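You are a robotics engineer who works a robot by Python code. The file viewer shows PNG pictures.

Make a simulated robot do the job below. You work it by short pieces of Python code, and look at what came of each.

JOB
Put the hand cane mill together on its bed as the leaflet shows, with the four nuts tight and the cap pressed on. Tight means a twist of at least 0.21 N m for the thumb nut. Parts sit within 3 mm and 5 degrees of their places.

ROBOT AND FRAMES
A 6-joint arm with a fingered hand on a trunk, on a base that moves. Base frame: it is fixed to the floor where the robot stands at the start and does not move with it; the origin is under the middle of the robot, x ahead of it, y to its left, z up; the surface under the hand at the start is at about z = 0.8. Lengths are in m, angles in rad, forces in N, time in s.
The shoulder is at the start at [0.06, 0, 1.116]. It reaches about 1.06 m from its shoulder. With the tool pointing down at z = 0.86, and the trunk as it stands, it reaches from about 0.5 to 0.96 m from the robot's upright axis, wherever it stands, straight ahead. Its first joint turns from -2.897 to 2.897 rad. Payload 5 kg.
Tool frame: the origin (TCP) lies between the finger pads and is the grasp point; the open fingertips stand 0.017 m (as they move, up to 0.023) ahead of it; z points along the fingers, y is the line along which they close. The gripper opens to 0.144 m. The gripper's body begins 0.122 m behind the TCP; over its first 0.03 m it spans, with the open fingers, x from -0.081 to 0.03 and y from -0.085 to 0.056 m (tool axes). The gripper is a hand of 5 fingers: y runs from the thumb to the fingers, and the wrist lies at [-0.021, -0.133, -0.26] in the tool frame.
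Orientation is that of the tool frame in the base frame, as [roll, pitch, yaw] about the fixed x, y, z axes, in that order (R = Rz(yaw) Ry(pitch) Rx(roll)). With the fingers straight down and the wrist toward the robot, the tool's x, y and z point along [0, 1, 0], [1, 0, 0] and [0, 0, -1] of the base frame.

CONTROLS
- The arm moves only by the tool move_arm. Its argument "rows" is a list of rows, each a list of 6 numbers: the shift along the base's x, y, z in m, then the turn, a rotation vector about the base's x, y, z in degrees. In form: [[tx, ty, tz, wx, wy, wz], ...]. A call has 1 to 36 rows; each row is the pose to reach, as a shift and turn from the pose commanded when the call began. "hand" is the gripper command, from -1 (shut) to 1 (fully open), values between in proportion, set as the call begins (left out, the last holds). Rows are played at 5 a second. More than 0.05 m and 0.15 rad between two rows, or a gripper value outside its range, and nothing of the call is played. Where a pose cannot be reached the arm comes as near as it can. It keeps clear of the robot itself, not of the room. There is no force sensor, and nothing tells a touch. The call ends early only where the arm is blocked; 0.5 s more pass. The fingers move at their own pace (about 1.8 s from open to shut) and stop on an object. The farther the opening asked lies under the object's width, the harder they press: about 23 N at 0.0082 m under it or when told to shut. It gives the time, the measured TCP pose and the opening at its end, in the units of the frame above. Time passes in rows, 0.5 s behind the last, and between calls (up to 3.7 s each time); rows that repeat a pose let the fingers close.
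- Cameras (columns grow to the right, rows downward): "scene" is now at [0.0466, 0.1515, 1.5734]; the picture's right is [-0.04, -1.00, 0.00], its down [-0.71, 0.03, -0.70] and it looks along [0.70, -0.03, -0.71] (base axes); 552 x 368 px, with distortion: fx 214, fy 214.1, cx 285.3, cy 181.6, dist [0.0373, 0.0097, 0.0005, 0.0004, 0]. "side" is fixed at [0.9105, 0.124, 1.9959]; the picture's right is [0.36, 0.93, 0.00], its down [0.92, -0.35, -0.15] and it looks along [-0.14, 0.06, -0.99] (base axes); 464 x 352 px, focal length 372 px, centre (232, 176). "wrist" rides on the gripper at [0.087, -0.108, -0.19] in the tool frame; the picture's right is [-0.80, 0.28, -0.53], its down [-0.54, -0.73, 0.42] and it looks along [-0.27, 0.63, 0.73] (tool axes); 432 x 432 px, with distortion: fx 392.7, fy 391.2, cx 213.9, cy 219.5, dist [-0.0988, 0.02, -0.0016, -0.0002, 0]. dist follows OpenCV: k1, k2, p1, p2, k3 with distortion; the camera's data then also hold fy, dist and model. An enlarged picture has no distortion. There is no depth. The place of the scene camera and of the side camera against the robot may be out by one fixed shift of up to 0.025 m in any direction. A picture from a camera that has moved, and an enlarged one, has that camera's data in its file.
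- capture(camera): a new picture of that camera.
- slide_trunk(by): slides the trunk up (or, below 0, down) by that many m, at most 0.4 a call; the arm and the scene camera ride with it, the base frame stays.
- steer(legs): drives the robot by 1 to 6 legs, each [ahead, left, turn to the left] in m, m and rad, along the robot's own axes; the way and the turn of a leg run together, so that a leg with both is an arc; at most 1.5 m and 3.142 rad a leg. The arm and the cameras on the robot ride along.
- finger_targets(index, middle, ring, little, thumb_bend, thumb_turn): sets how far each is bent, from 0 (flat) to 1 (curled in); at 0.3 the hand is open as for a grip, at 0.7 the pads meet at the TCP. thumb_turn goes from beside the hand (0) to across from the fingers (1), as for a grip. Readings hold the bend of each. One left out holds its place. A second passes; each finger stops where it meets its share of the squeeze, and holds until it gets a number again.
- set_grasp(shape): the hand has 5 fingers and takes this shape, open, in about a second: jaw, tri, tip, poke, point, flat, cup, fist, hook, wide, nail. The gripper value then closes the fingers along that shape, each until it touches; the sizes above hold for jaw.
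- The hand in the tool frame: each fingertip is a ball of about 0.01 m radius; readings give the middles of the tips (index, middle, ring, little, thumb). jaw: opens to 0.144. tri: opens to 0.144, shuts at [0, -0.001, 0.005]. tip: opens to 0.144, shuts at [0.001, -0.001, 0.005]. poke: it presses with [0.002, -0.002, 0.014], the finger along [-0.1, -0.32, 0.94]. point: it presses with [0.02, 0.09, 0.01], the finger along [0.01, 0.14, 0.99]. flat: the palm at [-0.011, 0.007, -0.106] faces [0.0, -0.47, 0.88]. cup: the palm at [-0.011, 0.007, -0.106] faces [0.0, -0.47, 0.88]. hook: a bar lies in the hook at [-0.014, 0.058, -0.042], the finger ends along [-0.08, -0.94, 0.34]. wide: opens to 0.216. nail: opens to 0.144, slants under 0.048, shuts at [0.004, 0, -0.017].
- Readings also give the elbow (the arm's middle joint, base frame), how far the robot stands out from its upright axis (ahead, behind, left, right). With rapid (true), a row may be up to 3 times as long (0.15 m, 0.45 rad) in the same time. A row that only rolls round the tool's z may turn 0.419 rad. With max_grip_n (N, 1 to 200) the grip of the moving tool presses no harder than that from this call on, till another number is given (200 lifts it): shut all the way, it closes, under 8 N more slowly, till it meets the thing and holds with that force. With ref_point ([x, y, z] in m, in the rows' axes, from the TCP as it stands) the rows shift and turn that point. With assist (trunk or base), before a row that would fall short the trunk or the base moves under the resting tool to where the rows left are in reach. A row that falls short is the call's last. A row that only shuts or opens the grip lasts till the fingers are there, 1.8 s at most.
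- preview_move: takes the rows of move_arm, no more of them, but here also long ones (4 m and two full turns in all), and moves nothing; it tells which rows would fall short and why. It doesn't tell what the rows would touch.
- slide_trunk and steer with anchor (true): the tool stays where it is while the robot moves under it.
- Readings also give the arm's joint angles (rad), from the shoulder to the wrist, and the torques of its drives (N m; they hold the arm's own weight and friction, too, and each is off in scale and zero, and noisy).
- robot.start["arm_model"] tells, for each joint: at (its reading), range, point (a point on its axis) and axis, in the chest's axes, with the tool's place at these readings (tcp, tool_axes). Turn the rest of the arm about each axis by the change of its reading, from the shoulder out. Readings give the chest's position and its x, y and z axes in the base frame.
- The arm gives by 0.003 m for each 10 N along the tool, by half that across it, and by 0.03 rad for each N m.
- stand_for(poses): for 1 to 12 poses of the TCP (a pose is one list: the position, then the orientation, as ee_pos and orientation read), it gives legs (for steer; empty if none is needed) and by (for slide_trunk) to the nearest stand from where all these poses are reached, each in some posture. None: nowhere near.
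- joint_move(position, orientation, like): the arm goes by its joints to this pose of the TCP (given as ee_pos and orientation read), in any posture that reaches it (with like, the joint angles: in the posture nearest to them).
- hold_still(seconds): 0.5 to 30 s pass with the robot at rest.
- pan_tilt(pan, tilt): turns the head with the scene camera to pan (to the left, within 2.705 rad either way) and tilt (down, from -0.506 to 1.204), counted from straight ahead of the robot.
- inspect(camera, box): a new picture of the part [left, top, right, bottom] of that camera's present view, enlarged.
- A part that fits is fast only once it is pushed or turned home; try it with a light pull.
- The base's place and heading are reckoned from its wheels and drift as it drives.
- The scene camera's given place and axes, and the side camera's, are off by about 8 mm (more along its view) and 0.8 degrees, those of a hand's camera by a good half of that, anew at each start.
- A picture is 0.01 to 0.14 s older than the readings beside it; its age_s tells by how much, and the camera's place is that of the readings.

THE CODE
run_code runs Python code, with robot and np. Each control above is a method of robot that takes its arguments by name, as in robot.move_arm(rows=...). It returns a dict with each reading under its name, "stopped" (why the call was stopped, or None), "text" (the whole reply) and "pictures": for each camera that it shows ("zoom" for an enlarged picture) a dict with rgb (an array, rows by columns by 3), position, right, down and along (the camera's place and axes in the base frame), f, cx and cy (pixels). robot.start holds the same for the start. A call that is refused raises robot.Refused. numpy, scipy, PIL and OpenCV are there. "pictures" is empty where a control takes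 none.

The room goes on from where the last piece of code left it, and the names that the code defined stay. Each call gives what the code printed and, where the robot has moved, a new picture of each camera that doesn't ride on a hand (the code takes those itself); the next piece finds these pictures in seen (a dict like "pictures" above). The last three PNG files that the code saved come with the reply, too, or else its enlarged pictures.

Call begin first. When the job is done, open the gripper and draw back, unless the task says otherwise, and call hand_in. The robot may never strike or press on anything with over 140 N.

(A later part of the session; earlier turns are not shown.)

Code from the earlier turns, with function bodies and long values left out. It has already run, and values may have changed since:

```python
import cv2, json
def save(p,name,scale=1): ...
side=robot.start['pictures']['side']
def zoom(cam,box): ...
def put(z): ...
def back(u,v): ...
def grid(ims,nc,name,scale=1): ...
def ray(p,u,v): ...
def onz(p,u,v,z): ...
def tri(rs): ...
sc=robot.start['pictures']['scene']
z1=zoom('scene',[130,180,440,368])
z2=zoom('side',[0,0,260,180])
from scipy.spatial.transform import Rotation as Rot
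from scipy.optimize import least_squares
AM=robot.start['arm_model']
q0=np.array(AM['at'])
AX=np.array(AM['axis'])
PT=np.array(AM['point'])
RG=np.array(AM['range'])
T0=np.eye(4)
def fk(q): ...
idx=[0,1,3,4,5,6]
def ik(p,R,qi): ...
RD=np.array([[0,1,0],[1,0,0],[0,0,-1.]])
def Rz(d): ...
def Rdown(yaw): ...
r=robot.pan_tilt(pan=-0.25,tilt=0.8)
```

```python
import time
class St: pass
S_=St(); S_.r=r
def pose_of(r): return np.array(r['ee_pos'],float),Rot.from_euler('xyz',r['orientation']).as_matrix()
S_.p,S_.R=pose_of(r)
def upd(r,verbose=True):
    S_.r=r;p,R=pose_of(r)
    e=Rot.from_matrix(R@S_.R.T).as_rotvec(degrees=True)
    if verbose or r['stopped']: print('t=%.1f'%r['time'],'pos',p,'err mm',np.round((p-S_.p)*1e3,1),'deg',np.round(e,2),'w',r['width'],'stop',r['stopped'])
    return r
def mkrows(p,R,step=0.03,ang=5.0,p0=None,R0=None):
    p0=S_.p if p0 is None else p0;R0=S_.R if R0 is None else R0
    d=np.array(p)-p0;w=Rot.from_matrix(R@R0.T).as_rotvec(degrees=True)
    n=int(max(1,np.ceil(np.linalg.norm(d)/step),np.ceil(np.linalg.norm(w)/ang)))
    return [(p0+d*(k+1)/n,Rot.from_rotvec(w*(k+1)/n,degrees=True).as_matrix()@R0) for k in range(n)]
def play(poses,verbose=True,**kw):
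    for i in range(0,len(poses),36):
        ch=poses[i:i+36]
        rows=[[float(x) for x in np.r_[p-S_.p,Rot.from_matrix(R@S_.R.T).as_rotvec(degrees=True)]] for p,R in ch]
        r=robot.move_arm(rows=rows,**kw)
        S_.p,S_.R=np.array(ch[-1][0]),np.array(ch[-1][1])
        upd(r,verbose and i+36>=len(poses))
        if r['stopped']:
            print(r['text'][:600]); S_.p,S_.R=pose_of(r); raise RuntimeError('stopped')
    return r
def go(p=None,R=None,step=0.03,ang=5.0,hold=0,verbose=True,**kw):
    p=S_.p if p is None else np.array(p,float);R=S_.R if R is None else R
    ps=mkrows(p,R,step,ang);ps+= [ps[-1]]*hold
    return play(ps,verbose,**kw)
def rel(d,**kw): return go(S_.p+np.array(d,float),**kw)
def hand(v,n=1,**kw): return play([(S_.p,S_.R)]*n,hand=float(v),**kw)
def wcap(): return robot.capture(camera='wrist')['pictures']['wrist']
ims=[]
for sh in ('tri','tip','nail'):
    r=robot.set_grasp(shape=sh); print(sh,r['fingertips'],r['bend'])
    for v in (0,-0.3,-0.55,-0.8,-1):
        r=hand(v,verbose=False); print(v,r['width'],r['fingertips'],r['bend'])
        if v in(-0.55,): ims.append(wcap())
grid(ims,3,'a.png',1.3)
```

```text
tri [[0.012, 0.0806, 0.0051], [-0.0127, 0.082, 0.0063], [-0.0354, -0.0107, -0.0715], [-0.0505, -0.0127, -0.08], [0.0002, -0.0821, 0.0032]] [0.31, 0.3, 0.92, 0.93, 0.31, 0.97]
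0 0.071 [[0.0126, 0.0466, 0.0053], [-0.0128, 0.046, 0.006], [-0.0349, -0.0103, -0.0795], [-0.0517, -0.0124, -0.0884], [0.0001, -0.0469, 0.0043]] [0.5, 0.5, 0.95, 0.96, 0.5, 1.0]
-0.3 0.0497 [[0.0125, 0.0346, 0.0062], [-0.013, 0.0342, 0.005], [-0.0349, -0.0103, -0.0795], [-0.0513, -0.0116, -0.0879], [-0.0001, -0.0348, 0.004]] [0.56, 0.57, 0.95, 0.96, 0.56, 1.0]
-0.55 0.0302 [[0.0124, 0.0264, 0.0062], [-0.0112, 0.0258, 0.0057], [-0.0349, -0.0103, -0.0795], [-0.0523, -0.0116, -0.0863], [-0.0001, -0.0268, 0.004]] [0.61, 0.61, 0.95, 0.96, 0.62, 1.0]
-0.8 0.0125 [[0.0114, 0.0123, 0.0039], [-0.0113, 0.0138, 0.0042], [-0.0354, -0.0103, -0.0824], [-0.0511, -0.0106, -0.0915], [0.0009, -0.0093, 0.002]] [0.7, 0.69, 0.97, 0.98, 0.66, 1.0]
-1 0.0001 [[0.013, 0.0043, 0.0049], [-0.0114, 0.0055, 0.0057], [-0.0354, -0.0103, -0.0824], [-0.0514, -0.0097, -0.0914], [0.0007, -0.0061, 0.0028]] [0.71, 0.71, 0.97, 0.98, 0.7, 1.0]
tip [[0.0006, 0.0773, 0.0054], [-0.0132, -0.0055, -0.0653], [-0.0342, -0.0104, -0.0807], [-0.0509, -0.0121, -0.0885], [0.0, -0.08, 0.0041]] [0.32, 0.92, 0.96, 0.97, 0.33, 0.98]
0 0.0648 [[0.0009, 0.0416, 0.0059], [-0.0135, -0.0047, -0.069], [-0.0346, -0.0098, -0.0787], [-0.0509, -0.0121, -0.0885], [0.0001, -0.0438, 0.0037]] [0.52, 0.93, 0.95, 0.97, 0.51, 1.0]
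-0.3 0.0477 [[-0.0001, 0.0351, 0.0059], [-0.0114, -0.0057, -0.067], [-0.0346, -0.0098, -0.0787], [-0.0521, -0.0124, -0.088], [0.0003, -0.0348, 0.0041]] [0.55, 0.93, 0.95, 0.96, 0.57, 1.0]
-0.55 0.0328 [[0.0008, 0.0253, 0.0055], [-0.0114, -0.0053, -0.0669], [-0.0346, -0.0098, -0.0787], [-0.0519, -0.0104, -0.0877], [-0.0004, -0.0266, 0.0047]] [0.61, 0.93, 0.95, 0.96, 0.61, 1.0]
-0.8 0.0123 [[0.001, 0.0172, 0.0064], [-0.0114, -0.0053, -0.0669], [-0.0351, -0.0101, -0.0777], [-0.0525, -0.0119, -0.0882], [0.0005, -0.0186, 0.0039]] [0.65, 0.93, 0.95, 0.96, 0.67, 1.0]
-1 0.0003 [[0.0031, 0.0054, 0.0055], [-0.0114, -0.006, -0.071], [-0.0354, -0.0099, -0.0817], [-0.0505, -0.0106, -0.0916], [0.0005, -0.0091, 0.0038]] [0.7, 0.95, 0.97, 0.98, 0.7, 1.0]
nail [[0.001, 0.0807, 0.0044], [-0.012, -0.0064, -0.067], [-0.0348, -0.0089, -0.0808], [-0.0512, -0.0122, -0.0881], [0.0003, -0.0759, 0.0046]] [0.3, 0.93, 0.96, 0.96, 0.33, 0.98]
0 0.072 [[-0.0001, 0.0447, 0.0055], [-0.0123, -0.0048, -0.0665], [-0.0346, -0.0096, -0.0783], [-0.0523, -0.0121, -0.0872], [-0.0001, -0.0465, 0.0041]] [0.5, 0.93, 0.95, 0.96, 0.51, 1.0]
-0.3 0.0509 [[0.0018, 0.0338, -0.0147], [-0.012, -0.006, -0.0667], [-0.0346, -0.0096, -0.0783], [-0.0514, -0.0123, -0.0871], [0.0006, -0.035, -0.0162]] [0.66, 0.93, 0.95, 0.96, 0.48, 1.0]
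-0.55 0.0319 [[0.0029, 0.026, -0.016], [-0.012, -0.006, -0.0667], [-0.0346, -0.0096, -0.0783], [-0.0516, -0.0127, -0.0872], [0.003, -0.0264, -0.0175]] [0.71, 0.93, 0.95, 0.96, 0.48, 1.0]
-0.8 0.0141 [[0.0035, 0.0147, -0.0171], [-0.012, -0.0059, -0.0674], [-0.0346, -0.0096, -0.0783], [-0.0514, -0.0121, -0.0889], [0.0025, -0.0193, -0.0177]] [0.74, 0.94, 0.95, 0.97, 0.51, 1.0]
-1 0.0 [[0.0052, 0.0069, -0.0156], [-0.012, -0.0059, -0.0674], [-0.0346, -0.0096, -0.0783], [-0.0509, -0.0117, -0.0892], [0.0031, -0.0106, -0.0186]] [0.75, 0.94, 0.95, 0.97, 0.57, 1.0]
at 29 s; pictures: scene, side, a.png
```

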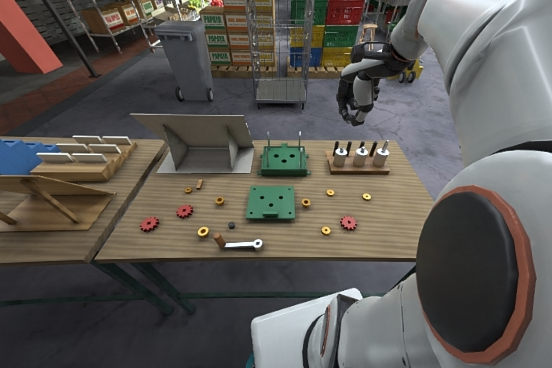

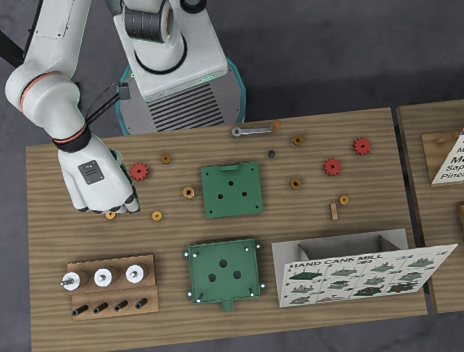

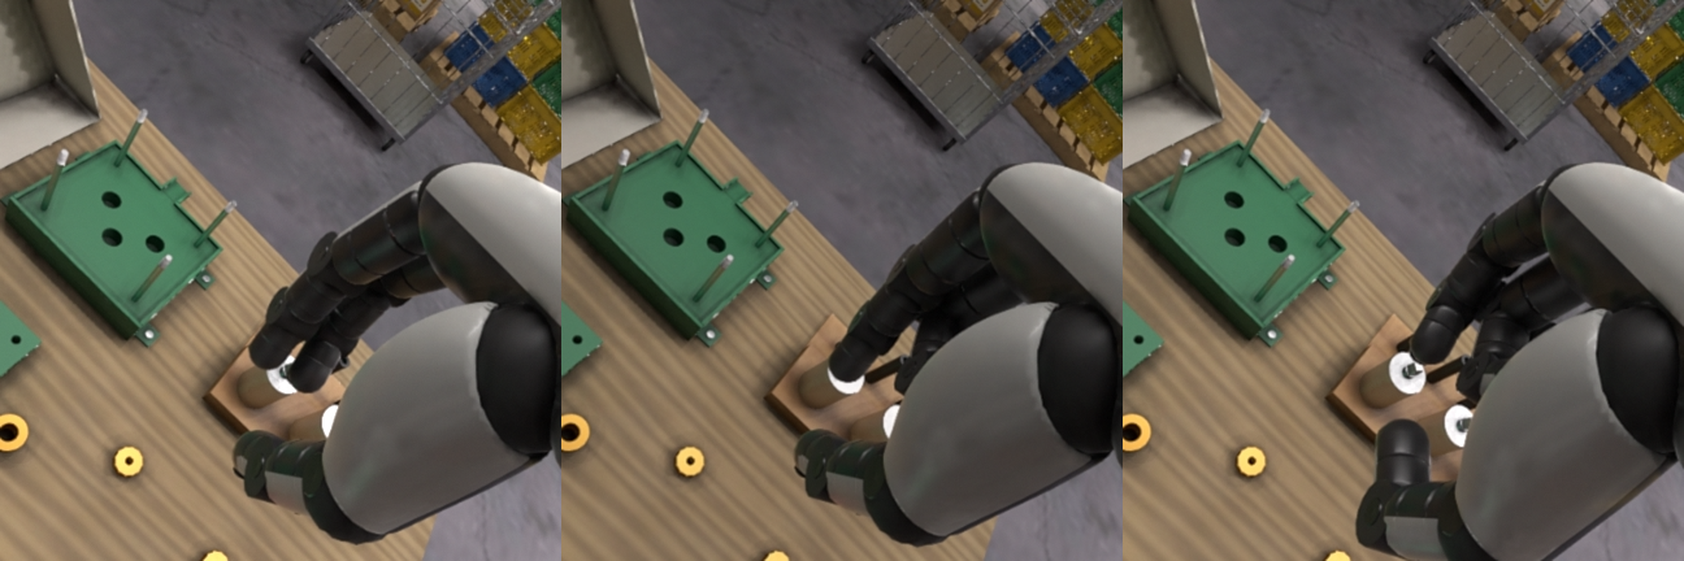

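```python
sc=seen['scene']
print('leaf',tri([ray(side,285,263),ray(sc,247,116)]),tri([ray(side,457,245),ray(sc,131,113)]))
print('stud',tri([ray(side,198,296),ray(sc,300,131)]))
r=robot.set_grasp(shape='tri')
def proj(p,P):
    P=np.atleast_2d(P)-p['position'];X=np.c_[P@p['right'],P@p['down'],P@p['along']]
    x,y=X[:,0]/X[:,2],X[:,1]/X[:,2]
    if p.get('dist') is not None:
        k1,k2,p1,p2,k3=p['dist'];r2=x*x+y*y;g=1+k1*r2+k2*r2**2+k3*r2**3
        x,y=x*g+2*p1*x*y+p2*(r2+2*x*x),y*g+p1*(r2+2*y*y)+2*p2*x*y
    return np.c_[p['f']*x+p['cx'],p.get('fy',p['f'])*y+p['cy']]
CAL=[]
def calshot():
    w=wcap(); zs=[zoom('wrist',b) for b in ([0,0,230,230],[0,200,230,430],[200,0,430,230])]
    CAL.append(dict(w=w,zs=zs,r=S_.r,cmd=(S_.p.copy(),S_.R.copy())))
for p,y in [((0.80,0.0,1.08),0),((0.78,0.08,1.02),0),((0.72,0.10,1.02),20),((0.80,0.0,1.03),50),((0.72,0.06,1.06),35),((0.92,0.02,1.04),0)]:
    go(p,Rdown(y),hold=2); print(S_.r['joint angles'],S_.r['chest position']); calshot()
grid([c['w'] for c in CAL],3,'a.png',1.2)
```

```text
leaf (array([1.02  , 0.2145, 1.0805]), [0.0036789711414345716, 0.003678971141434585]) (array([1.1291, 0.6244, 1.0837]), [0.002872080837493242, 0.002872080837493293])
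stud (array([ 1.0312, -0.0139,  0.9729]), [0.004485199612201249, 0.004485199612201397])
t=31.7 pos [0.799  0.0007 1.0798] err mm [-1.   0.7 -0.2] deg [-0.11  0.03  0.13] w 0.1366 stop None
[0.356, -0.087, 0.0, 1.874, 0.075, 0.888, -0.749] [0.2153, 0.1233, 1.0361]
t=34.6 pos [0.7783 0.0791 1.0209] err mm [-1.7 -0.9  0.9] deg [-0.23  0.03  0.13] w 0.1366 stop None
[0.175, -0.168, 0.0, 2.101, 0.017, 0.668, -0.473] [0.2152, 0.1235, 1.0361]
t=37.4 pos [0.7193 0.1002 1.0206] err mm [-0.7  0.2  0.6] deg [-0.02 -0.29  0.01] w 0.1366 stop None
[0.269, -0.281, 0.0, 2.204, 0.318, 0.859, -1.159] [0.215, 0.1235, 1.0361]
t=41.2 pos [ 0.7995 -0.0012  1.0305] err mm [-0.5 -1.2  0.5] deg [ 0.11 -0.01  0.2 ] w 0.1366 stop None
[0.487, 0.208, 0.0, 1.658, 0.271, 1.433, -1.998] [0.2151, 0.1233, 1.0355]
t=44.0 pos [0.7177 0.0603 1.0617] err mm [-2.3  0.3  1.7] deg [-0.01  0.11  0.02] w 0.1366 stop None
[0.429, -0.176, 0.0, 2.012, 0.304, 1.229, -1.637] [0.2147, 0.1235, 1.0355]
t=47.3 pos [0.9182 0.0186 1.0409] err mm [-1.8 -1.4  0.9] deg [ 0.17 -0.03 -0.16] w 0.1366 stop None
[0.244, 0.232, 0.0, 1.6, 0.023, 0.803, -0.581] [0.2151, 0.1235, 1.0355]
at 49 s; pictures: scene, side, a.png
```

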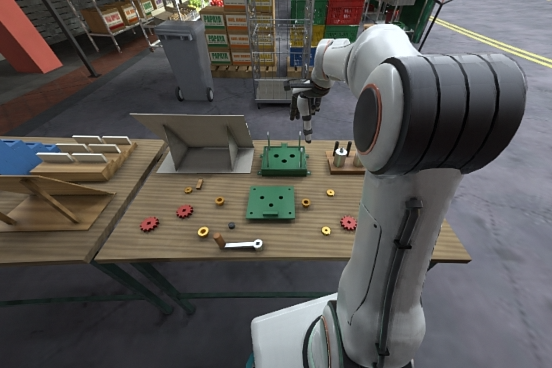

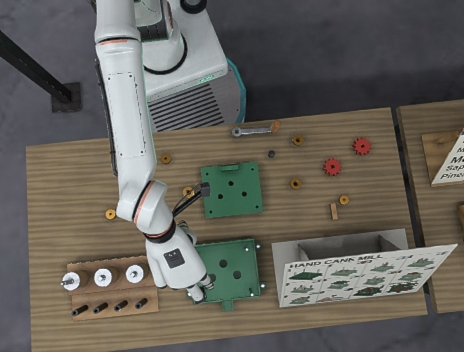

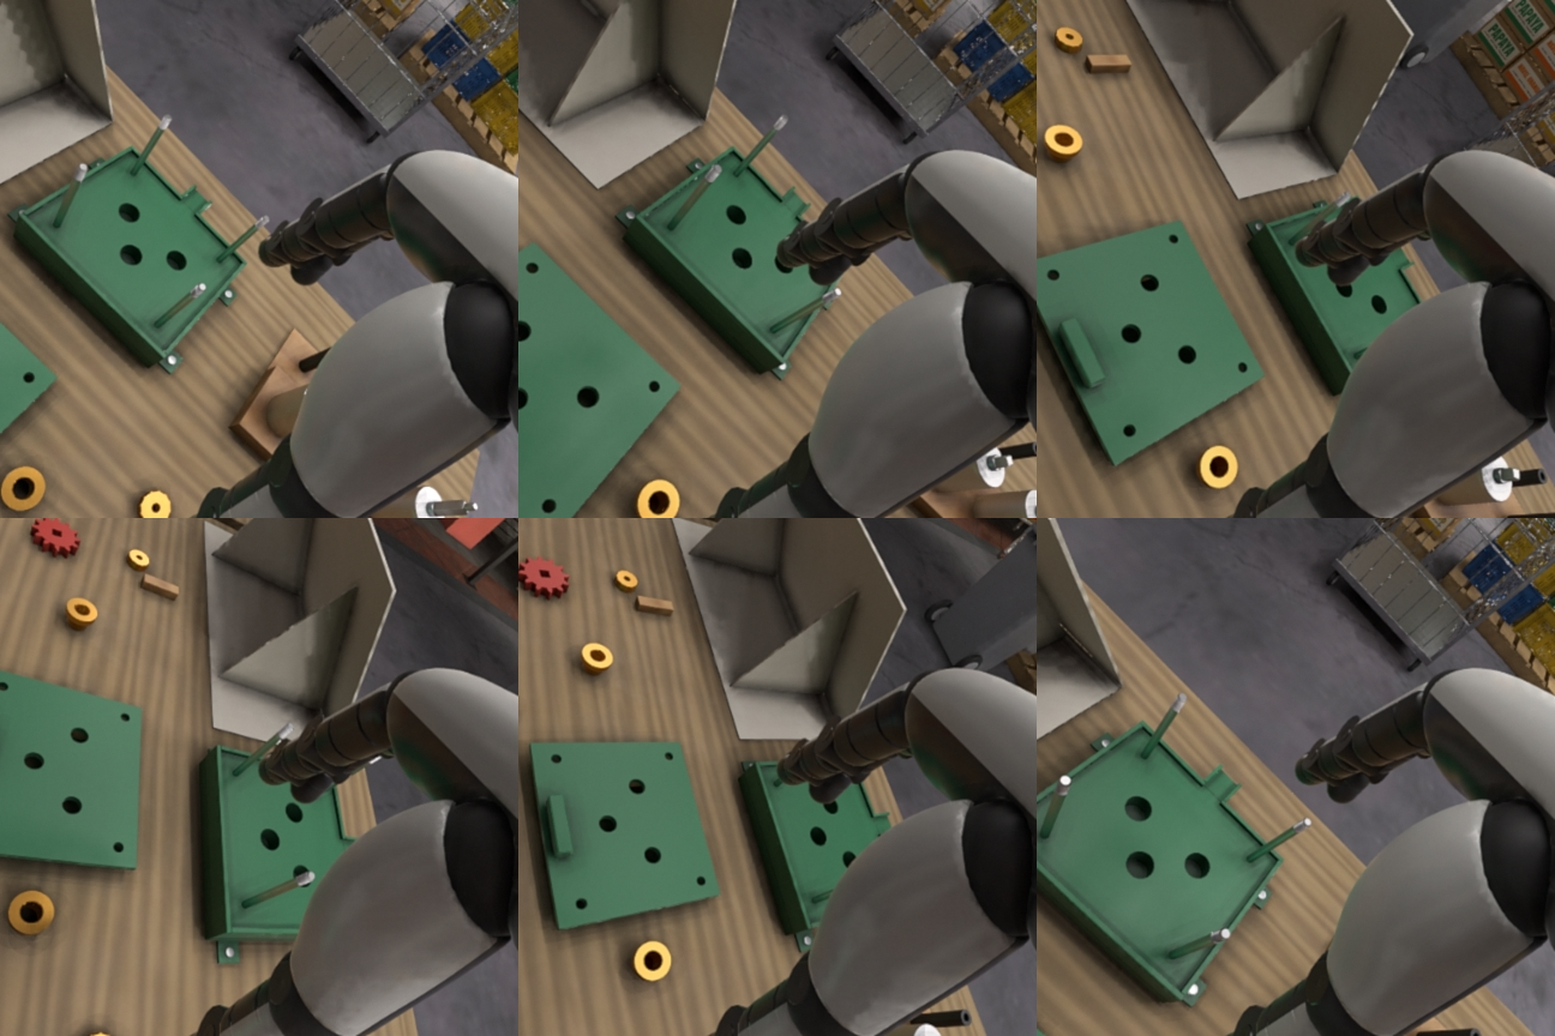

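```python
def Rt(yaw,rx=0,ry=0): return Rot.from_euler('xy',[rx,ry],degrees=True).as_matrix()@Rdown(yaw)
for p,R in [((0.90,-0.02,1.05),Rt(30)),((0.88,0.0,1.06),Rt(60)),((0.86,0.02,1.08),Rt(10,0,22)),((0.80,0.02,1.06),Rt(15,20,10)),((0.76,0.05,1.05),Rt(20,-18,0)),((0.76,0.16,1.05),Rt(-25,0,15)),((0.80,0.12,1.05),Rt(-30)),((0.74,0.10,1.0),Rt(10,0,20))]:
    go(p,R,hold=2); print(S_.r['joint angles'],S_.r['chest position']); calshot()
grid([c['w'] for c in CAL[6:]],4,'a.png',1.0)
```

```text
t=52.9 pos [ 0.8999 -0.0202  1.0509] err mm [-0.1 -0.2  0.9] deg [ 0.1   0.16 -0.02] w 0.1366 stop None
[0.415, 0.351, 0.0, 1.417, 0.26, 1.223, -1.496] [0.2154, 0.1233, 1.0355]
t=56.4 pos [ 0.8785 -0.001   1.0599] err mm [-1.5 -1.  -0.1] deg [-0.07  0.17 -0.11] w 0.1366 stop None
[0.424, 0.476, 0.0, 1.213, 0.133, 1.696, -2.075] [0.2155, 0.1232, 1.0355]
t=60.6 pos [0.8589 0.0213 1.08  ] err mm [-1.1  1.3  0. ] deg [-0.01  0.05 -0.27] w 0.1366 stop None
[0.258, 0.391, 0.0, 1.22, -0.293, 1.567, -0.892] [0.2155, 0.1234, 1.0355]
t=63.8 pos [0.7996 0.0207 1.0626] err mm [-0.4  0.7  2.6] deg [ 0.04 -0.   -0.18] w 0.1366 stop None
[0.508, 0.169, 0.0, 1.672, 0.307, 1.37, -1.236] [0.2151, 0.1233, 1.0355]
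t=68.3 pos [0.7576 0.0497 1.0509] err mm [-2.4 -0.3  0.9] deg [ 0.16 -0.    0.  ] w 0.1366 stop None
[0.157, -0.209, 0.0, 2.049, -0.15, 0.813, -0.848] [0.2147, 0.1237, 1.0355]
t=72.3 pos [0.7583 0.1614 1.05  ] err mm [-1.7  1.4  0. ] deg [-0.26 -0.11 -0.3 ] w 0.1366 stop None
[-0.171, -0.042, 0.0, 1.843, -0.712, 1.271, 0.354] [0.2141, 0.1247, 1.0355]
t=75.2 pos [0.798  0.1194 1.0502] err mm [-2.  -0.6  0.2] deg [ 0.02  0.16 -0.01] w 0.1366 stop None
[-0.108, -0.12, 0.0, 1.983, -0.766, 0.939, 0.66] [0.214, 0.1246, 1.0355]
t=79.2 pos [0.7386 0.1007 1.0005] err mm [-1.4  0.7  0.5] deg [ 0.32  0.02 -0.  ] w 0.1366 stop None
[0.161, -0.002, 0.0, 1.913, -0.122, 1.133, -0.707] [0.2141, 0.1244, 1.0355]
at 81 s; pictures: scene, side, a.png
```

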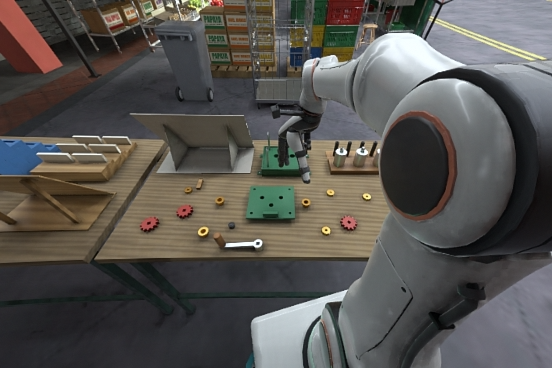

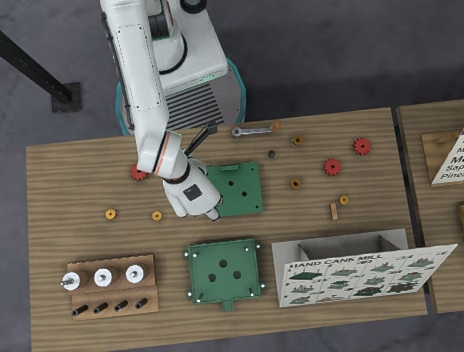

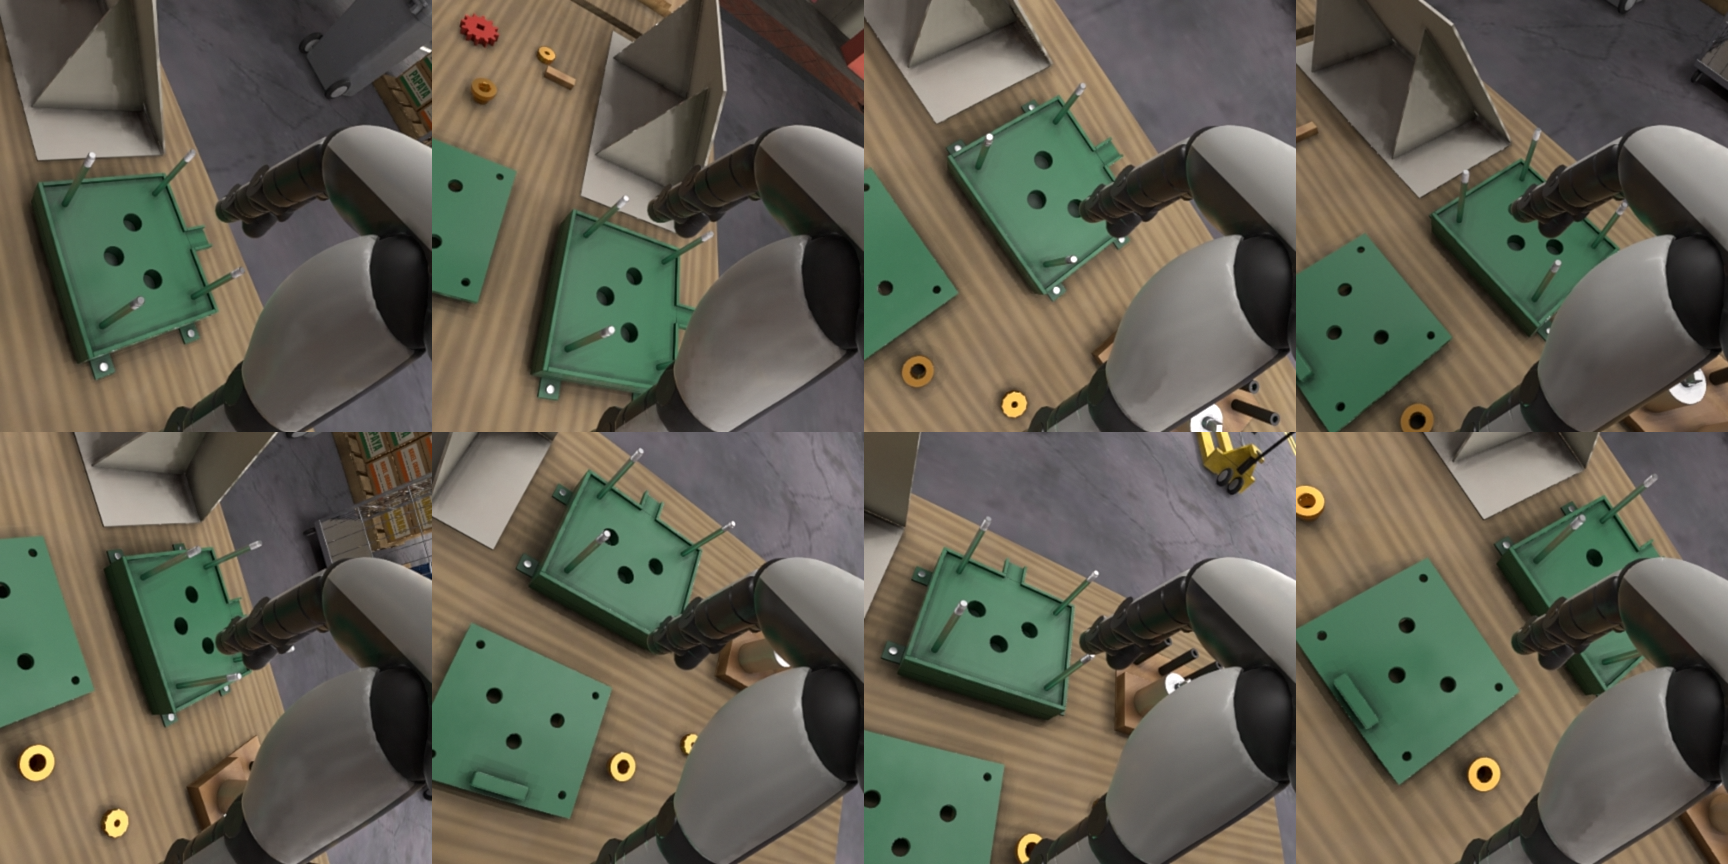

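```python
from scipy import ndimage as ndi
def holes(p,minr=2.0):
    im=np.asarray(p['rgb']).astype(np.float32)
    g=cv2.GaussianBlur(im,(0,0),0.7)
    green=(g[...,1]>g[...,0]*1.3)&(g[...,1]>58)
    lab,n=ndi.label(~green);out=[]
    for k,sl in enumerate(ndi.find_objects(lab)):
        m=lab[sl]==k+1;a=m.sum()
        if a<np.pi*minr**2 or a>20000: continue
        if sl[0].start<3 or sl[1].start<3 or sl[0].stop>im.shape[0]-3 or sl[1].stop>im.shape[1]-3: continue
        if g[sl][m][:,1].mean()>62: continue
        ys,xs=np.nonzero(m);ys=ys+sl[0].start;xs=xs+sl[1].start
        c=np.array([xs.mean(),ys.mean()]);C=np.cov(np.c_[xs,ys].T);ev=np.linalg.eigvalsh(C)
        if abs(4*np.pi*np.sqrt(ev[0]*ev[1])/a-1)>0.03 or ev[1]/ev[0]>4: continue
        # subpixel edge
        L=np.linalg.cholesky(C)*2;pts=[]
        for th in np.linspace(0,2*np.pi,48,endpoint=False):
            d=L@np.array([np.cos(th),np.sin(th)]);nr=np.linalg.norm(d);u=d/nr
            s=np.linspace(nr-3,nr+3,25)
            v=ndi.map_coordinates(g[...,1],[c[1]+u[1]*s,c[0]+u[0]*s],order=1)
            gr=np.clip(np.gradient(v),0,None)**2
            if gr.sum()>0: pts.append(c+u*(gr*s).sum()/gr.sum())
        e=cv2.fitEllipse(np.float32(pts));out.append((np.array(e[0]),max(e[1])/2))
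    return out
zp=0.845;zb=0.875
guess={}
c=CAL[2]
for cc,rr in holes(CAL[4]['w']): print(cc,rr,onz(CAL[4]['w'],*cc,zp))
for cc,rr in holes(CAL[5]['w']): print(cc,rr,onz(CAL[5]['w'],*cc,zb))
for z in CAL[5]['zs']:
  for cc,rr in holes(z): print('z',cc,rr,onz(z,*cc,zb),z['f'],z['cx'],z['cy'])
print({a:b for a,b in CAL[5]['w'].items() if a!='rgb'})
```

```text
[ 31.2231 200.3723] 4.085532188415527 [0.7264 0.2442 0.845 ]
[ 98.3777 223.4037] 6.714550971984863 [0.7862 0.195  0.845 ]
[ 74.239  254.6798] 7.103181838989258 [0.7433 0.1698 0.845 ]
[249.5445 264.9289] 8.13393497467041 [0.9634 0.0675 0.845 ]
[111.4857 280.7807] 6.826420307159424 [0.7683 0.1269 0.845 ]
[151.8516 302.2628] 3.508056879043579 [0.8002 0.0851 0.845 ]
[ 52.12   321.3897] 4.426015377044678 [0.6919 0.1136 0.845 ]
[ 84.1935 242.0419] 11.319605827331543 [0.9961 0.0953 0.875 ]
[ 85.7408 288.9751] 11.782319068908691 [0.9551 0.0714 0.875 ]
[133.3461 289.462 ] 10.93719482421875 [0.979  0.0305 0.875 ]
z [170.1477  76.1437] 20.805255889892578 [0.9961 0.0951 0.875 ] 692.9 401.6 35.2
z [172.3109 160.7018] 21.432937622070312 [0.9551 0.0711 0.875 ] 692.9 401.6 35.2
z [258.4474 160.8725] 19.706287384033203 [0.9789 0.0302 0.875 ] 692.9 401.6 35.2
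{'position': array([0.8108, 0.1073, 1.2297]), 'right': array([ 0.2823, -0.7987,  0.5315]), 'down': array([-0.7273, -0.5394, -0.4244]), 'along': array([ 0.6256, -0.2668, -0.7331]), 'f': 392.7, 'cx': 213.9, 'cy': 219.5, 'fy': 391.2, 'dist': array([-0.0988,  0.02  , -0.0016, -0.0002,  0.    ]), 'model': 'radial', 'age_s': 0.075}
at 81 s; pictures: none, as the robot has not moved
```

```python
G={'pNL':(0.7264,0.2442,zp),'pL':(0.7862,0.195,zp),'pN':(0.7433,0.1698,zp),'pR':(0.7683,0.1269,zp),'pFR':(0.8002,0.0851,zp),'pNR':(0.6919,0.1136,zp),'pFL':(0.8347,0.2157,zp),
'bL':(0.9961,0.0953,zb),'bN':(0.9551,0.0714,zb),'bR':(0.979,0.0305,zb)}
names=list(G)
def normxy(p,u,v):
    u=u+0.5;v=v+0.5
    if p.get('dist') is not None:
        K=np.array([[p['f'],0,p['cx']],[0,p.get('fy',p['f']),p['cy']],[0,0,1]])
        return cv2.undistortPointsIter(np.array([[[u,v]]],float),K,np.array(p['dist'],float),None,None,(3,50,1e-10))[0,0]
    return np.array([(u-p['cx'])/p['f'],(v-p['cy'])/p['f']])
def camR(p):
    M=np.c_[p['right'],p['down'],p['along']];U,_,Vt=np.linalg.svd(M);return U@Vt
OBS=[]
for i,c in enumerate(CAL):
    got={}
    for p in [c['w']]+c['zs']:
        for cc,rr in holes(p):
            for n in names:
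                if np.linalg.norm(onz(p,*cc,G[n][2])-G[n])<0.014: got[n]=normxy(p,*cc)
    for n,x in got.items(): OBS.append((i,n,x))
print(len(OBS),[sum(o[0]==i for o in OBS) for i in range(len(CAL))])
# nominal mount
Ms=[];ts=[]
for c in CAL:
    p,R=pose_of(c['r']);Ms.append(Rot.from_matrix(R.T@camR(c['w'])));ts.append(R.T@(c['w']['position']-p))
Mn=Rot.concatenate(Ms).mean().as_matrix();tn=np.mean(ts,0);print(Mn,tn,np.std(ts,0))
def BA(mode,free=False):
    def cams(x):
        out=[]
        for i,c in enumerate(CAL):
            if mode=='cam': Rc,pc=camR(c['w']),c['w']['position']
            else:
                p,R=c['cmd'];Rc,pc=R@Mn,p+R@tn
            d=x[:6].copy()
            if free: d=d+x[36+6*i:42+6*i]
            out.append((Rc@Rot.from_rotvec(d[:3]).as_matrix(),pc+Rc@d[3:6]))
        return out
    def f(x):
        cs=cams(x);P=x[6:36].reshape(-1,3);res=[]
        for i,n,o in OBS:
            Rc,pc=cs[i];X=Rc.T@(P[names.index(n)]-pc);res+=list((X[:2]/X[2]-o)*392)
        if free: res+=list((x[36:].reshape(-1,6)/[0.002,0.002,0.002,0.0007,0.0007,0.0007]).ravel()*0.15)
        return np.array(res)
    x0=np.r_[np.zeros(6),np.array([G[n] for n in names]).ravel(),np.zeros(6*len(CAL) if free else 0)]
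    s=least_squares(f,x0,loss='soft_l1',f_scale=0.5,x_scale=1e-3)
    print(mode,free,'rms px',np.sqrt(np.mean(s.fun[:2*len(OBS)]**2)),'rot deg',np.degrees(s.x[:3]),'t mm',s.x[3:6]*1e3)
    return s
s=BA('cam');print(s.x[6:36].reshape(-1,3))
s2=BA('cmd');print(s2.x[6:36].reshape(-1,3))
s3=BA('cam',True);print(s3.x[6:36].reshape(-1,3));print(s3.x[36:].reshape(-1,6)*1e3)
```

```text
57 [4, 4, 7, 6, 7, 3, 3, 1, 5, 7, 3, 0, 0, 7]
[[-0.7965 -0.5426 -0.2666]
 [ 0.2844 -0.7254  0.6268]
 [-0.5335  0.4235  0.7321]] [ 0.0874 -0.1081 -0.1895] [0.001  0.0007 0.0007]
cam False rms px 0.6043657969276434 rot deg [-0.3614 -0.2918  0.2311] t mm [ 2.2513 -8.3052 -2.9786]
[[0.7373 0.2606 0.8221]
 [0.8015 0.2079 0.8211]
 [0.7555 0.1812 0.8213]
 [0.7816 0.135  0.8223]
 [0.8157 0.0901 0.8219]
 [0.7001 0.1211 0.8202]
 [0.853  0.2294 0.822 ]
 [1.0179 0.0974 0.8419]
 [0.9719 0.0711 0.8432]
 [0.9986 0.0256 0.8418]]
cmd False rms px 0.45503502523536005 rot deg [-0.016  -0.4703 -0.1815] t mm [ 2.0715 -4.5121 -1.866 ]
[[0.7357 0.2578 0.8216]
 [0.7994 0.2056 0.8215]
 [0.7541 0.1787 0.8218]
 [0.7812 0.1332 0.8212]
 [0.8157 0.089  0.8208]
 [0.7002 0.1188 0.8204]
 [0.8512 0.2278 0.8215]
 [1.0186 0.0972 0.8392]
 [0.9732 0.0704 0.8388]
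 [1.0009 0.0244 0.8368]]
cam True rms px 0.03690269524775516 rot deg [-0.1455  0.3312  0.0001] t mm [-3.3838 -7.4281 -5.3984]
[[0.7361 0.2612 0.8215]
 [0.8003 0.2084 0.8215]
 [0.7542 0.1816 0.8216]
 [0.781  0.1356 0.8213]
 [0.8153 0.0908 0.8214]
 [0.699  0.1217 0.8214]
 [0.8523 0.2303 0.8215]
 [1.0193 0.0982 0.8403]
 [0.9736 0.0716 0.8398]
 [1.0003 0.0256 0.8398]]
[[ 0.2214 -1.7987  0.6982 -0.4578 -0.1413 -0.0704]
 [ 1.6     0.1317 -0.6701  0.3843 -0.3836 -0.429 ]
 [ 0.4057 -0.815   1.5781 -0.3688 -0.285  -0.3897]
 [ 0.5043  0.0614 -0.2308  0.0948 -0.0245 -0.391 ]
 [ 0.6567 -0.1417 -1.6569  0.0847  0.0133  0.5442]
 [ 0.6532  1.4876 -0.3305  0.4054 -0.1484 -0.0034]
 [-0.6413  1.4651  0.0719  0.3576  0.1712  0.1377]
 [-0.1416 -0.3637  0.0496 -0.0865  0.0327 -0.007 ]
 [ 0.3406  1.0014 -1.4244  0.2119  0.0133  0.2998]
 [-1.907  -1.0102  1.079  -0.5542  0.4682  0.1997]
 [-0.1853 -0.997   0.3659 -0.4565 -0.1111  0.3337]
 [-0.      0.      0.      0.     -0.     -0.    ]
 [-0.     -0.     -0.     -0.      0.      0.    ]
 [-1.572   0.9794  0.4473  0.3691  0.4029 -0.2225]]
at 81 s; pictures: none, as the robot has not moved
```

```python
G={n:s3.x[6:36].reshape(-1,3)[k]+[-0.002,-0.005,0] for k,n in enumerate(names)}
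def assoc():
    global OBS
    OBS=[]
    for i,c in enumerate(CAL):
        got={}
        for p in [c['w']]+c['zs']:
            for cc,rr in holes(p):
                for n in names:
                    if np.linalg.norm(onz(p,*cc,G[n][2])-G[n])<0.016: got[n]=normxy(p,*cc)
        for n,x in got.items(): OBS.append((i,n,x))
    print(len(OBS),[sum(o[0]==i for o in OBS) for i in range(len(CAL))])
assoc()
s=BA('cam');print(s.x[6:36].reshape(-1,3))
s2=BA('cmd');print(s2.x[6:36].reshape(-1,3))
# joint: free tool pose per view, priors from cmd, reading and camera data
def BA2(sc_=(0.0008,0.002),sr=(0.0007,0.002)):
    N=len(CAL)
    def unpack(x):
        M=Mn@Rot.from_rotvec(x[:3]).as_matrix();t=tn+x[3:6];T=[]
        for i,c in enumerate(CAL):
            d=x[36+6*i:42+6*i];T.append((c['cmd'][0]+d[3:],Rot.from_rotvec(d[:3]).as_matrix()@c['cmd'][1]))
        return M,t,x[6:36].reshape(-1,3),T
    def f(x):
        M,t,P,T=unpack(x);res=[]
        for i,n,o in OBS:
            p,R=T[i];X=(R@M).T@(P[names.index(n)]-p-R@t);res+=list((X[:2]/X[2]-o)*392/0.06)
        for i,c in enumerate(CAL):
            p,R=T[i];pr,Rr=pose_of(c['r'])
            res+=list((p-c['cmd'][0])/sc_[0])+list(cv2.Rodrigues(R@c['cmd'][1].T)[0].ravel()/sc_[1])
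            res+=list((p-pr)/sr[0])+list(cv2.Rodrigues(R@Rr.T)[0].ravel()/sr[1])
            Rc=camR(c['w']);R2=Rc@Mn.T;p2=c['w']['position']-R2@tn
            res+=list((p-p2)/sr[0])+list(cv2.Rodrigues(R@R2.T)[0].ravel()/sr[1])
        return np.array(res)
    x0=np.r_[np.zeros(6),np.array([G[n] for n in names]).ravel(),np.zeros(6*N)]
    s=least_squares(f,x0,loss='soft_l1',f_scale=2,x_scale=1e-3)
    M,t,P,T=unpack(s.x);print(np.degrees(s.x[:3]),s.x[3:6]*1e3,np.sqrt(np.mean(s.fun[:2*len(OBS)]**2))*0.06)
    cov=np.linalg.inv(s.jac.T@s.jac);print('sd',np.sqrt(np.diag(cov))[:9]*1e3)
    rr=s.fun[2*len(OBS):].reshape(N,6,3)
    for k,(nm,sg) in enumerate(zip(['cmd p','cmd r','read p','read r','cam p','cam r'],[*sc_,*sr,*sr])): print(nm,rr[:,k].mean(0)*sg*1e3,rr[:,k].std(0)*sg*1e3)
    return M,t,P,T
Mc,tc,Pm,Tm=BA2();print(Pm,tc)
```

```text
85 [4, 6, 8, 8, 8, 3, 3, 6, 5, 7, 6, 8, 5, 8]
cam False rms px 0.629217348340204 rot deg [-0.1632 -0.4652  0.1636] t mm [ 3.9108 -6.1428 -4.2604]
[[0.7363 0.2602 0.8218]
 [0.8002 0.2067 0.823 ]
 [0.7544 0.1798 0.8229]
 [0.781  0.1339 0.8227]
 [0.8152 0.0892 0.8225]
 [0.699  0.1199 0.8213]
 [0.852  0.2289 0.8231]
 [1.0187 0.0972 0.8393]
 [0.9726 0.0703 0.8406]
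 [0.999  0.0245 0.8406]]
cmd False rms px 0.5460703284729627 rot deg [-0.2658 -0.0992 -0.2223] t mm [-0.1447 -7.6977 -4.1184]
[[0.7364 0.2591 0.8219]
 [0.801  0.2073 0.8202]
 [0.7552 0.1802 0.8203]
 [0.7823 0.1342 0.8204]
 [0.8167 0.0896 0.8205]
 [0.7004 0.1198 0.8199]
 [0.8528 0.2291 0.8206]
 [1.0203 0.0977 0.8381]
 [0.975  0.0711 0.8379]
 [1.0027 0.0247 0.8363]]
[-0.1721  0.3023 -0.0139] [ 7.3117  0.9315 -4.6321] 0.03216599891244766
sd [1.4465 1.229  1.4082 0.6198 0.6651 0.8887 0.5208 0.5456 0.9301]
cmd p [-1.0028 -0.0219  0.4798] [0.416  0.4526 0.4326]
cmd r [ 0.2274  0.2338 -0.4578] [1.5979 1.5104 2.3536]
read p [ 0.3258 -0.0005 -0.1917] [0.518  0.5852 0.4946]
read r [-0.0394 -0.1287  0.2642] [1.3565 0.8092 1.3362]
cam p [ 0.4227 -0.0008 -0.2087] [0.5338 0.6083 0.6609]
cam r [-0.0286 -0.0427  0.248 ] [0.8251 1.2101 1.1032]
[[0.7364 0.2602 0.8207]
 [0.8005 0.2073 0.8209]
 [0.7546 0.1806 0.8209]
 [0.7812 0.1346 0.821 ]
 [0.8155 0.0899 0.8212]
 [0.6994 0.1207 0.8212]
 [0.8525 0.2292 0.821 ]
 [1.0199 0.0972 0.8388]
 [0.9739 0.0706 0.8388]
 [1.0006 0.0246 0.8388]] [ 0.0947 -0.1072 -0.1941]
at 81 s; pictures: none, as the robot has not moved
```

```python
S_.p=S_.p+np.array([-0.001,0,0.0005])
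HB={n:Pm[names.index(n)] for n in names}
def setpose(pic,p,R):
    q=dict(pic);Rc=R@Mc;q['position']=p+R@tc;q['right'],q['down'],q['along']=Rc.T;q['tool']=(p,R);return q
def toolpose(pic,wc=0.4):
    Rc=camR(pic);R2=Rc@Mn.T;p2=pic['position']-R2@tn
    pr,Rr=pose_of(S_.r)
    p=(p2+pr)/2;R=Rot.from_matrix([R2,Rr]).mean().as_matrix()
    if np.linalg.norm(p-S_.p)<0.004 and wc>0:
        p=p*(1-wc)+S_.p*wc;R=Rot.from_matrix([R,S_.R]).mean([1-wc*0.6,wc*0.6]).as_matrix()
    return p,R
for c,T in zip(CAL,Tm):
    c['W']=setpose(c['w'],*T);c['Z']=[setpose(z,*T) for z in c['zs']]
def ray(p,u,v):
    x,y=normxy(p,u,v);d=np.array(p['along'])+x*np.array(p['right'])+y*np.array(p['down'])
    return np.array(p['position']),d/np.linalg.norm(d)
def proj(p,P):
    P=np.atleast_2d(P)-p['position'];X=np.c_[P@p['right'],P@p['down'],P@p['along']]
    x,y=X[:,0]/X[:,2],X[:,1]/X[:,2]
    if p.get('dist') is not None:
        k1,k2,p1,p2,k3=p['dist'];r2=x*x+y*y;g=1+k1*r2+k2*r2**2+k3*r2**3
        x,y=x*g+2*p1*x*y+p2*(r2+2*x*x),y*g+p1*(r2+2*y*y)+2*p2*x*y
    return np.c_[p['f']*x+p['cx']-0.5,p.get('fy',p['f'])*y+p['cy']-0.5]
def circ(c,r,n=72,ax=None,a0=0,a1=360):
    th=np.radians(np.linspace(a0,a1,n,endpoint=(a1-a0<360)));e1=np.array([1.,0,0]);e2=np.array([0,1.,0])
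    if ax is not None:
        ax=np.array(ax)/np.linalg.norm(ax);e1=e1-ax*(e1@ax);e1/=np.linalg.norm(e1);e2=np.cross(ax,e1)
    return np.array(c)+r*(np.outer(np.cos(th),e1)+np.outer(np.sin(th),e2))
def wz(P,half=45,w=None,wc=0.4):
    # zoom of wrist camera round world point P, with calibrated pose
    if w is None: w=wshot(wc)
    u,v=proj(w,P)[0];u=np.clip(u,half,432-half);v=np.clip(v,half,432-half)
    z=zoom('wrist',[round(u-half),round(v-half),round(u+half),round(v+half)])
    return setpose(z,*w['tool'])
def wshot(wc=0.4):
    w=wcap();return setpose(w,*toolpose(w,wc))
def draw(p,curves=(),pts=(),scale=2,col=(0,255,255)):
    im=cv2.resize(np.asarray(p['rgb']).astype(np.uint8),None,fx=scale,fy=scale,interpolation=cv2.INTER_CUBIC)
    for C in curves:
        for u,v in (proj(p,C)+0.5)*scale-0.5:
            if 0<=u<im.shape[1] and 0<=v<im.shape[0]: cv2.circle(im,(int(round(u)),int(round(v))),1,col,-1)
    for P in pts:
        u,v=((proj(p,P)+0.5)*scale-0.5)[0]
        if abs(u)<5000 and abs(v)<5000: cv2.drawMarker(im,(int(round(u)),int(round(v))),(255,0,255),cv2.MARKER_CROSS,12,1)
    return im
def crop(p,P,hw):
    u,v=proj(p,P)[0];u0=int(round(u))-hw;v0=int(round(v))-hw;im=np.asarray(p['rgb'])
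    if u0<-hw//2 or v0<-hw//2 or u0+1.5*hw>im.shape[1] or v0+1.5*hw>im.shape[0]: return None
    q=dict(p);q['rgb']=np.pad(im,((hw,hw),(hw,hw),(0,0)))[v0+hw:v0+3*hw,u0+hw:u0+3*hw];q['cx']=p['cx']-u0;q['cy']=p['cy']-v0;return q
def edges(p,C,closed=True,rng=4,thr=3):
    im=cv2.GaussianBlur(np.asarray(p['rgb']).astype(np.float32),(0,0),0.8)
    U=proj(p,C);T=(np.roll(U,-1,0)-np.roll(U,1,0)) if closed else np.gradient(U,axis=0)
    N=np.c_[T[:,1],-T[:,0]];N/=np.linalg.norm(N,axis=1)[:,None]+1e-9
    s=np.arange(-rng,rng+0.01,0.25)
    X=U[:,0,None]+N[:,0,None]*s;Y=U[:,1,None]+N[:,1,None]*s
    V=np.stack([ndi.map_coordinates(im[...,k],[Y,X],order=1,mode='nearest') for k in range(3)],-1)
    g=ndi.gaussian_filter1d(np.linalg.norm(np.gradient(V,axis=1),axis=2)*4,2,axis=1)
    k=g.argmax(1);gm=g.max(1)
    ok=(gm>thr)&(k>0)&(k<len(s)-1)&(U[:,0]>2)&(U[:,1]>2)&(U[:,0]<im.shape[1]-3)&(U[:,1]<im.shape[0]-3)
    return U+N*s[k][:,None],N,ok
def fitmodel(pics,model,x0,free,rngs=(0.003,0.002,0.001,0.0007),thr=3,prior=None):
    # model(x,pic)->list of (points,closed)
    x=np.array(x0,float)
    for rg in rngs:
        E=[]
        for p in pics:
            for j,(C,cl) in enumerate(model(x,p)):
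                mpp=np.linalg.norm(C.mean(0)-p['position'])/p['f']
                E.append((p,j,mpp)+edges(p,C,cl,max(1.5,rg/mpp),thr))
        def f(y):
            xx=x.copy();xx[free]=y;res=[];cache={}
            for p,j,mpp,U,N,ok in E:
                if id(p) not in cache: cache[id(p)]=model(xx,p)
                res.append((((proj(p,cache[id(p)][j][0])-U)*N).sum(1)*mpp*1e3)[ok])
            if prior is not None: res.append(prior(xx))
            return np.concatenate(res)
        s=least_squares(f,x[free],loss='cauchy',f_scale=rg*1e3/5,x_scale=1e-3);x[free]=s.x
    return x,float(np.median(np.abs(s.fun))),len(s.fun)
def fitcirc(pics,c,rs,fixz=False,fixr=False,**kw):
    rs=list(np.atleast_1d(rs));free=[0,1]+([] if fixz else [2])+([] if fixr else list(range(3,3+len(rs))))
    return fitmodel(pics,lambda x,p:[(circ(x[:3],r),True) for r in x[3:]],np.r_[c,rs],free,**kw)
b0,e=tri([ray(CAL[2]['W'],151,389),ray(CAL[3]['W'],26,329),ray(CAL[4]['W'],111,369),ray(CAL[11]['W'],191,335)]);print(b0,e)
ps=[q for q in (crop(c['Z'][1],b0,55) for c in CAL) if q is not None]
x,e,n=fitcirc(ps,b0,[0.017,0.008]);print(x,e,n)
grid([draw(q,[circ(x[:3],x[3],24),circ(x[:3],x[4],16)],scale=3) for q in ps],5,'a.png')
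B1=x.copy()
```

```text
[0.7324 0.0456 0.8224] [0.0006168119138078973, 0.0006936498481101898, 0.0005329770474243051, 0.0006249112259855533]
[0.7329 0.046  0.8233 0.0171 0.0088] 0.0036208163525395724 1468
at 81 s; pictures: a.png
```

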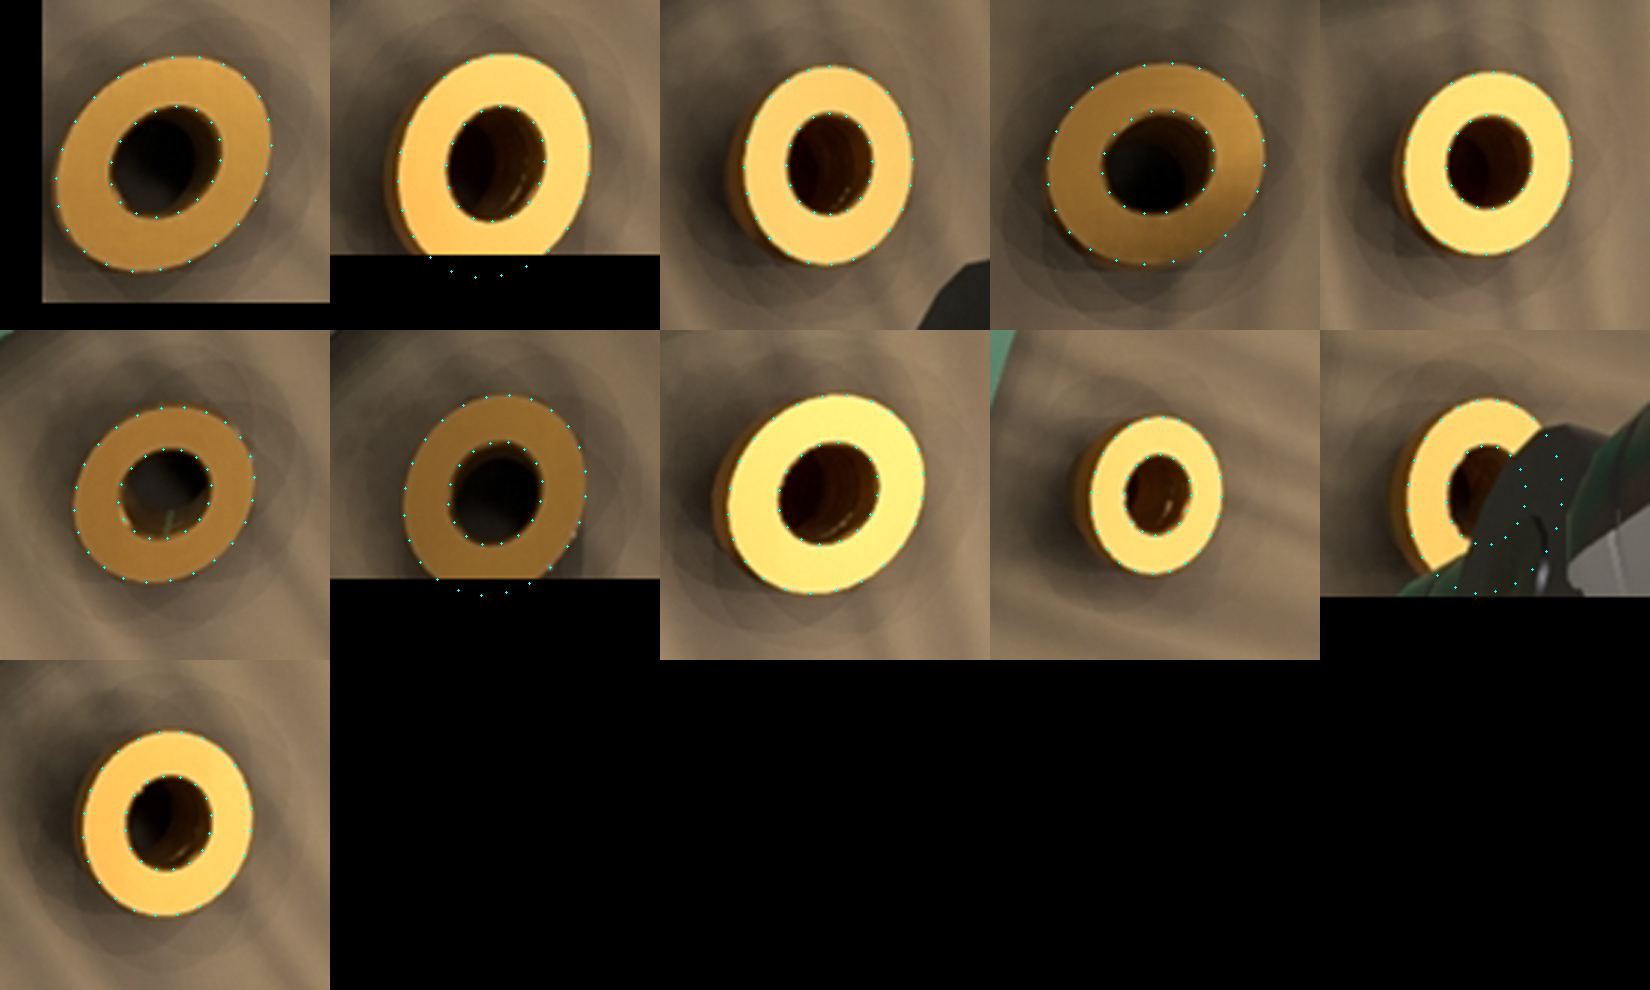

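```python
def views(P,hw=40):
    out=[]
    for c in CAL:
        for z in c['Z']:
            u,v=proj(z,P)[0]
            if hw*0.6<u<432-hw*0.6 and hw*0.6<v<432-hw*0.6:
                q=crop(z,P,hw)
                if q is not None: out.append(q);break
    return out
for n,r0 in [('bL',0.012),('bN',0.012),('bR',0.012),('pN',0.008),('pL',0.008),('pFR',0.0045),('pFL',0.0045)]:
    x,e,k=fitcirc(views(HB[n]),HB[n],[r0]);print(n,x,e,k)
# stud positions from plate pattern
def rigid2(A,B):
    A=np.array(A)[:,:2];B=np.array(B)[:,:2];a=A-A.mean(0);b=B-B.mean(0)
    th=np.arctan2(np.sum(a[:,0]*b[:,1]-a[:,1]*b[:,0]),np.sum(a*b));R=np.array([[np.cos(th),-np.sin(th)],[np.sin(th),np.cos(th)]])
    return th,R,B.mean(0)-R@A.mean(0)
th,R2,t2=rigid2([HB[k] for k in('pL','pN','pR')],[HB[k] for k in('bL','bN','bR')]);print(np.degrees(th))
ST={k:np.r_[R2@HB['p'+k][:2]+t2,0.94] for k in('NL','NR','FL','FR')};print(ST)
print('bed dir',np.degrees(np.arctan2(*(ST['FL']-ST['NL'])[1::-1])),np.linalg.norm(ST['FL']-ST['NL']),np.linalg.norm(ST['FL']-ST['FR']))
st,e=tri([ray(CAL[5]['W'],157,348),ray(CAL[6]['W'],139,301),ray(CAL[7]['W'],179,331),ray(CAL[8]['W'],209,260)]);print(st,e)
tb,e=tri([ray(CAL[1]['W'],66,157),ray(CAL[2]['W'],168,164),ray(CAL[6]['W'],39,159),ray(CAL[8]['W'],72,122)]);print('leaflet foot',tb,e)
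nu,e=tri([ray(CAL[8]['W'],150,404),ray(CAL[10]['W'],117,391),ray(CAL[0]['W'],129,423)]);print('nut',nu,e)
ps=views(nu,50);x,e,n=fitcirc(ps,nu,[0.015,0.0035]);print(x,e,n)
ims=[draw(q,[circ(x[:3],x[3],24),circ(x[:3],x[4],12)],scale=3) for q in ps]
for k in ST: ims+=[draw(q,[np.linspace(ST[k]*[1,1,0]+[0,0,0.8388],ST[k]*[1,1,0]+[0,0,0.9488],12)],scale=3) for q in views(ST[k]-[0,0,0.01],50)[:3]]
grid(ims,5,'a.png')
```

```text
bL [1.0199 0.0972 0.839  0.0123] 0.004520425825423488 765
bN [0.9739 0.0706 0.8392 0.0123] 0.15922158457303473 657
bR [1.0006 0.0247 0.8391 0.0123] 0.004496051018318372 563
pN [0.7546 0.1806 0.8214 0.0085] 0.15208560336714422 488
pL [0.8005 0.2073 0.8212 0.0086] 0.0076642502603027135 502
pFR [0.8155 0.0899 0.8213 0.0047] 0.003729875894096228 862
pFL [0.8524 0.2292 0.8211 0.0048] 0.004076611019547948 648
-0.06193820939387801
{'NL': array([0.9559, 0.1502, 0.94  ]), 'NR': array([0.9187, 0.0108, 0.94  ]), 'FL': array([1.0719, 0.1191, 0.94  ]), 'FR': array([ 1.0347, -0.0202,  0.94  ])}
bed dir -14.986050345194197 0.12009032801270815 0.1441590430106543
[0.918  0.0098 0.9413] [0.00010758780470779065, 0.0007575650898792693, 0.0010013771732012798, 0.0003084127478610565]
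leaflet foot [0.9747 0.2314 0.8021] [0.0011523999521957874, 0.00080485444082039, 0.0011236393864224744, 0.0009238741671392733]
nut [ 0.7651 -0.072   0.8119] [0.00025165091644956144, 0.00042178820263992874, 0.00045273669647130757]
[ 0.7652 -0.0724  0.8114  0.0148  0.0041] 0.008090870537655333 273
at 81 s; pictures: a.png
```

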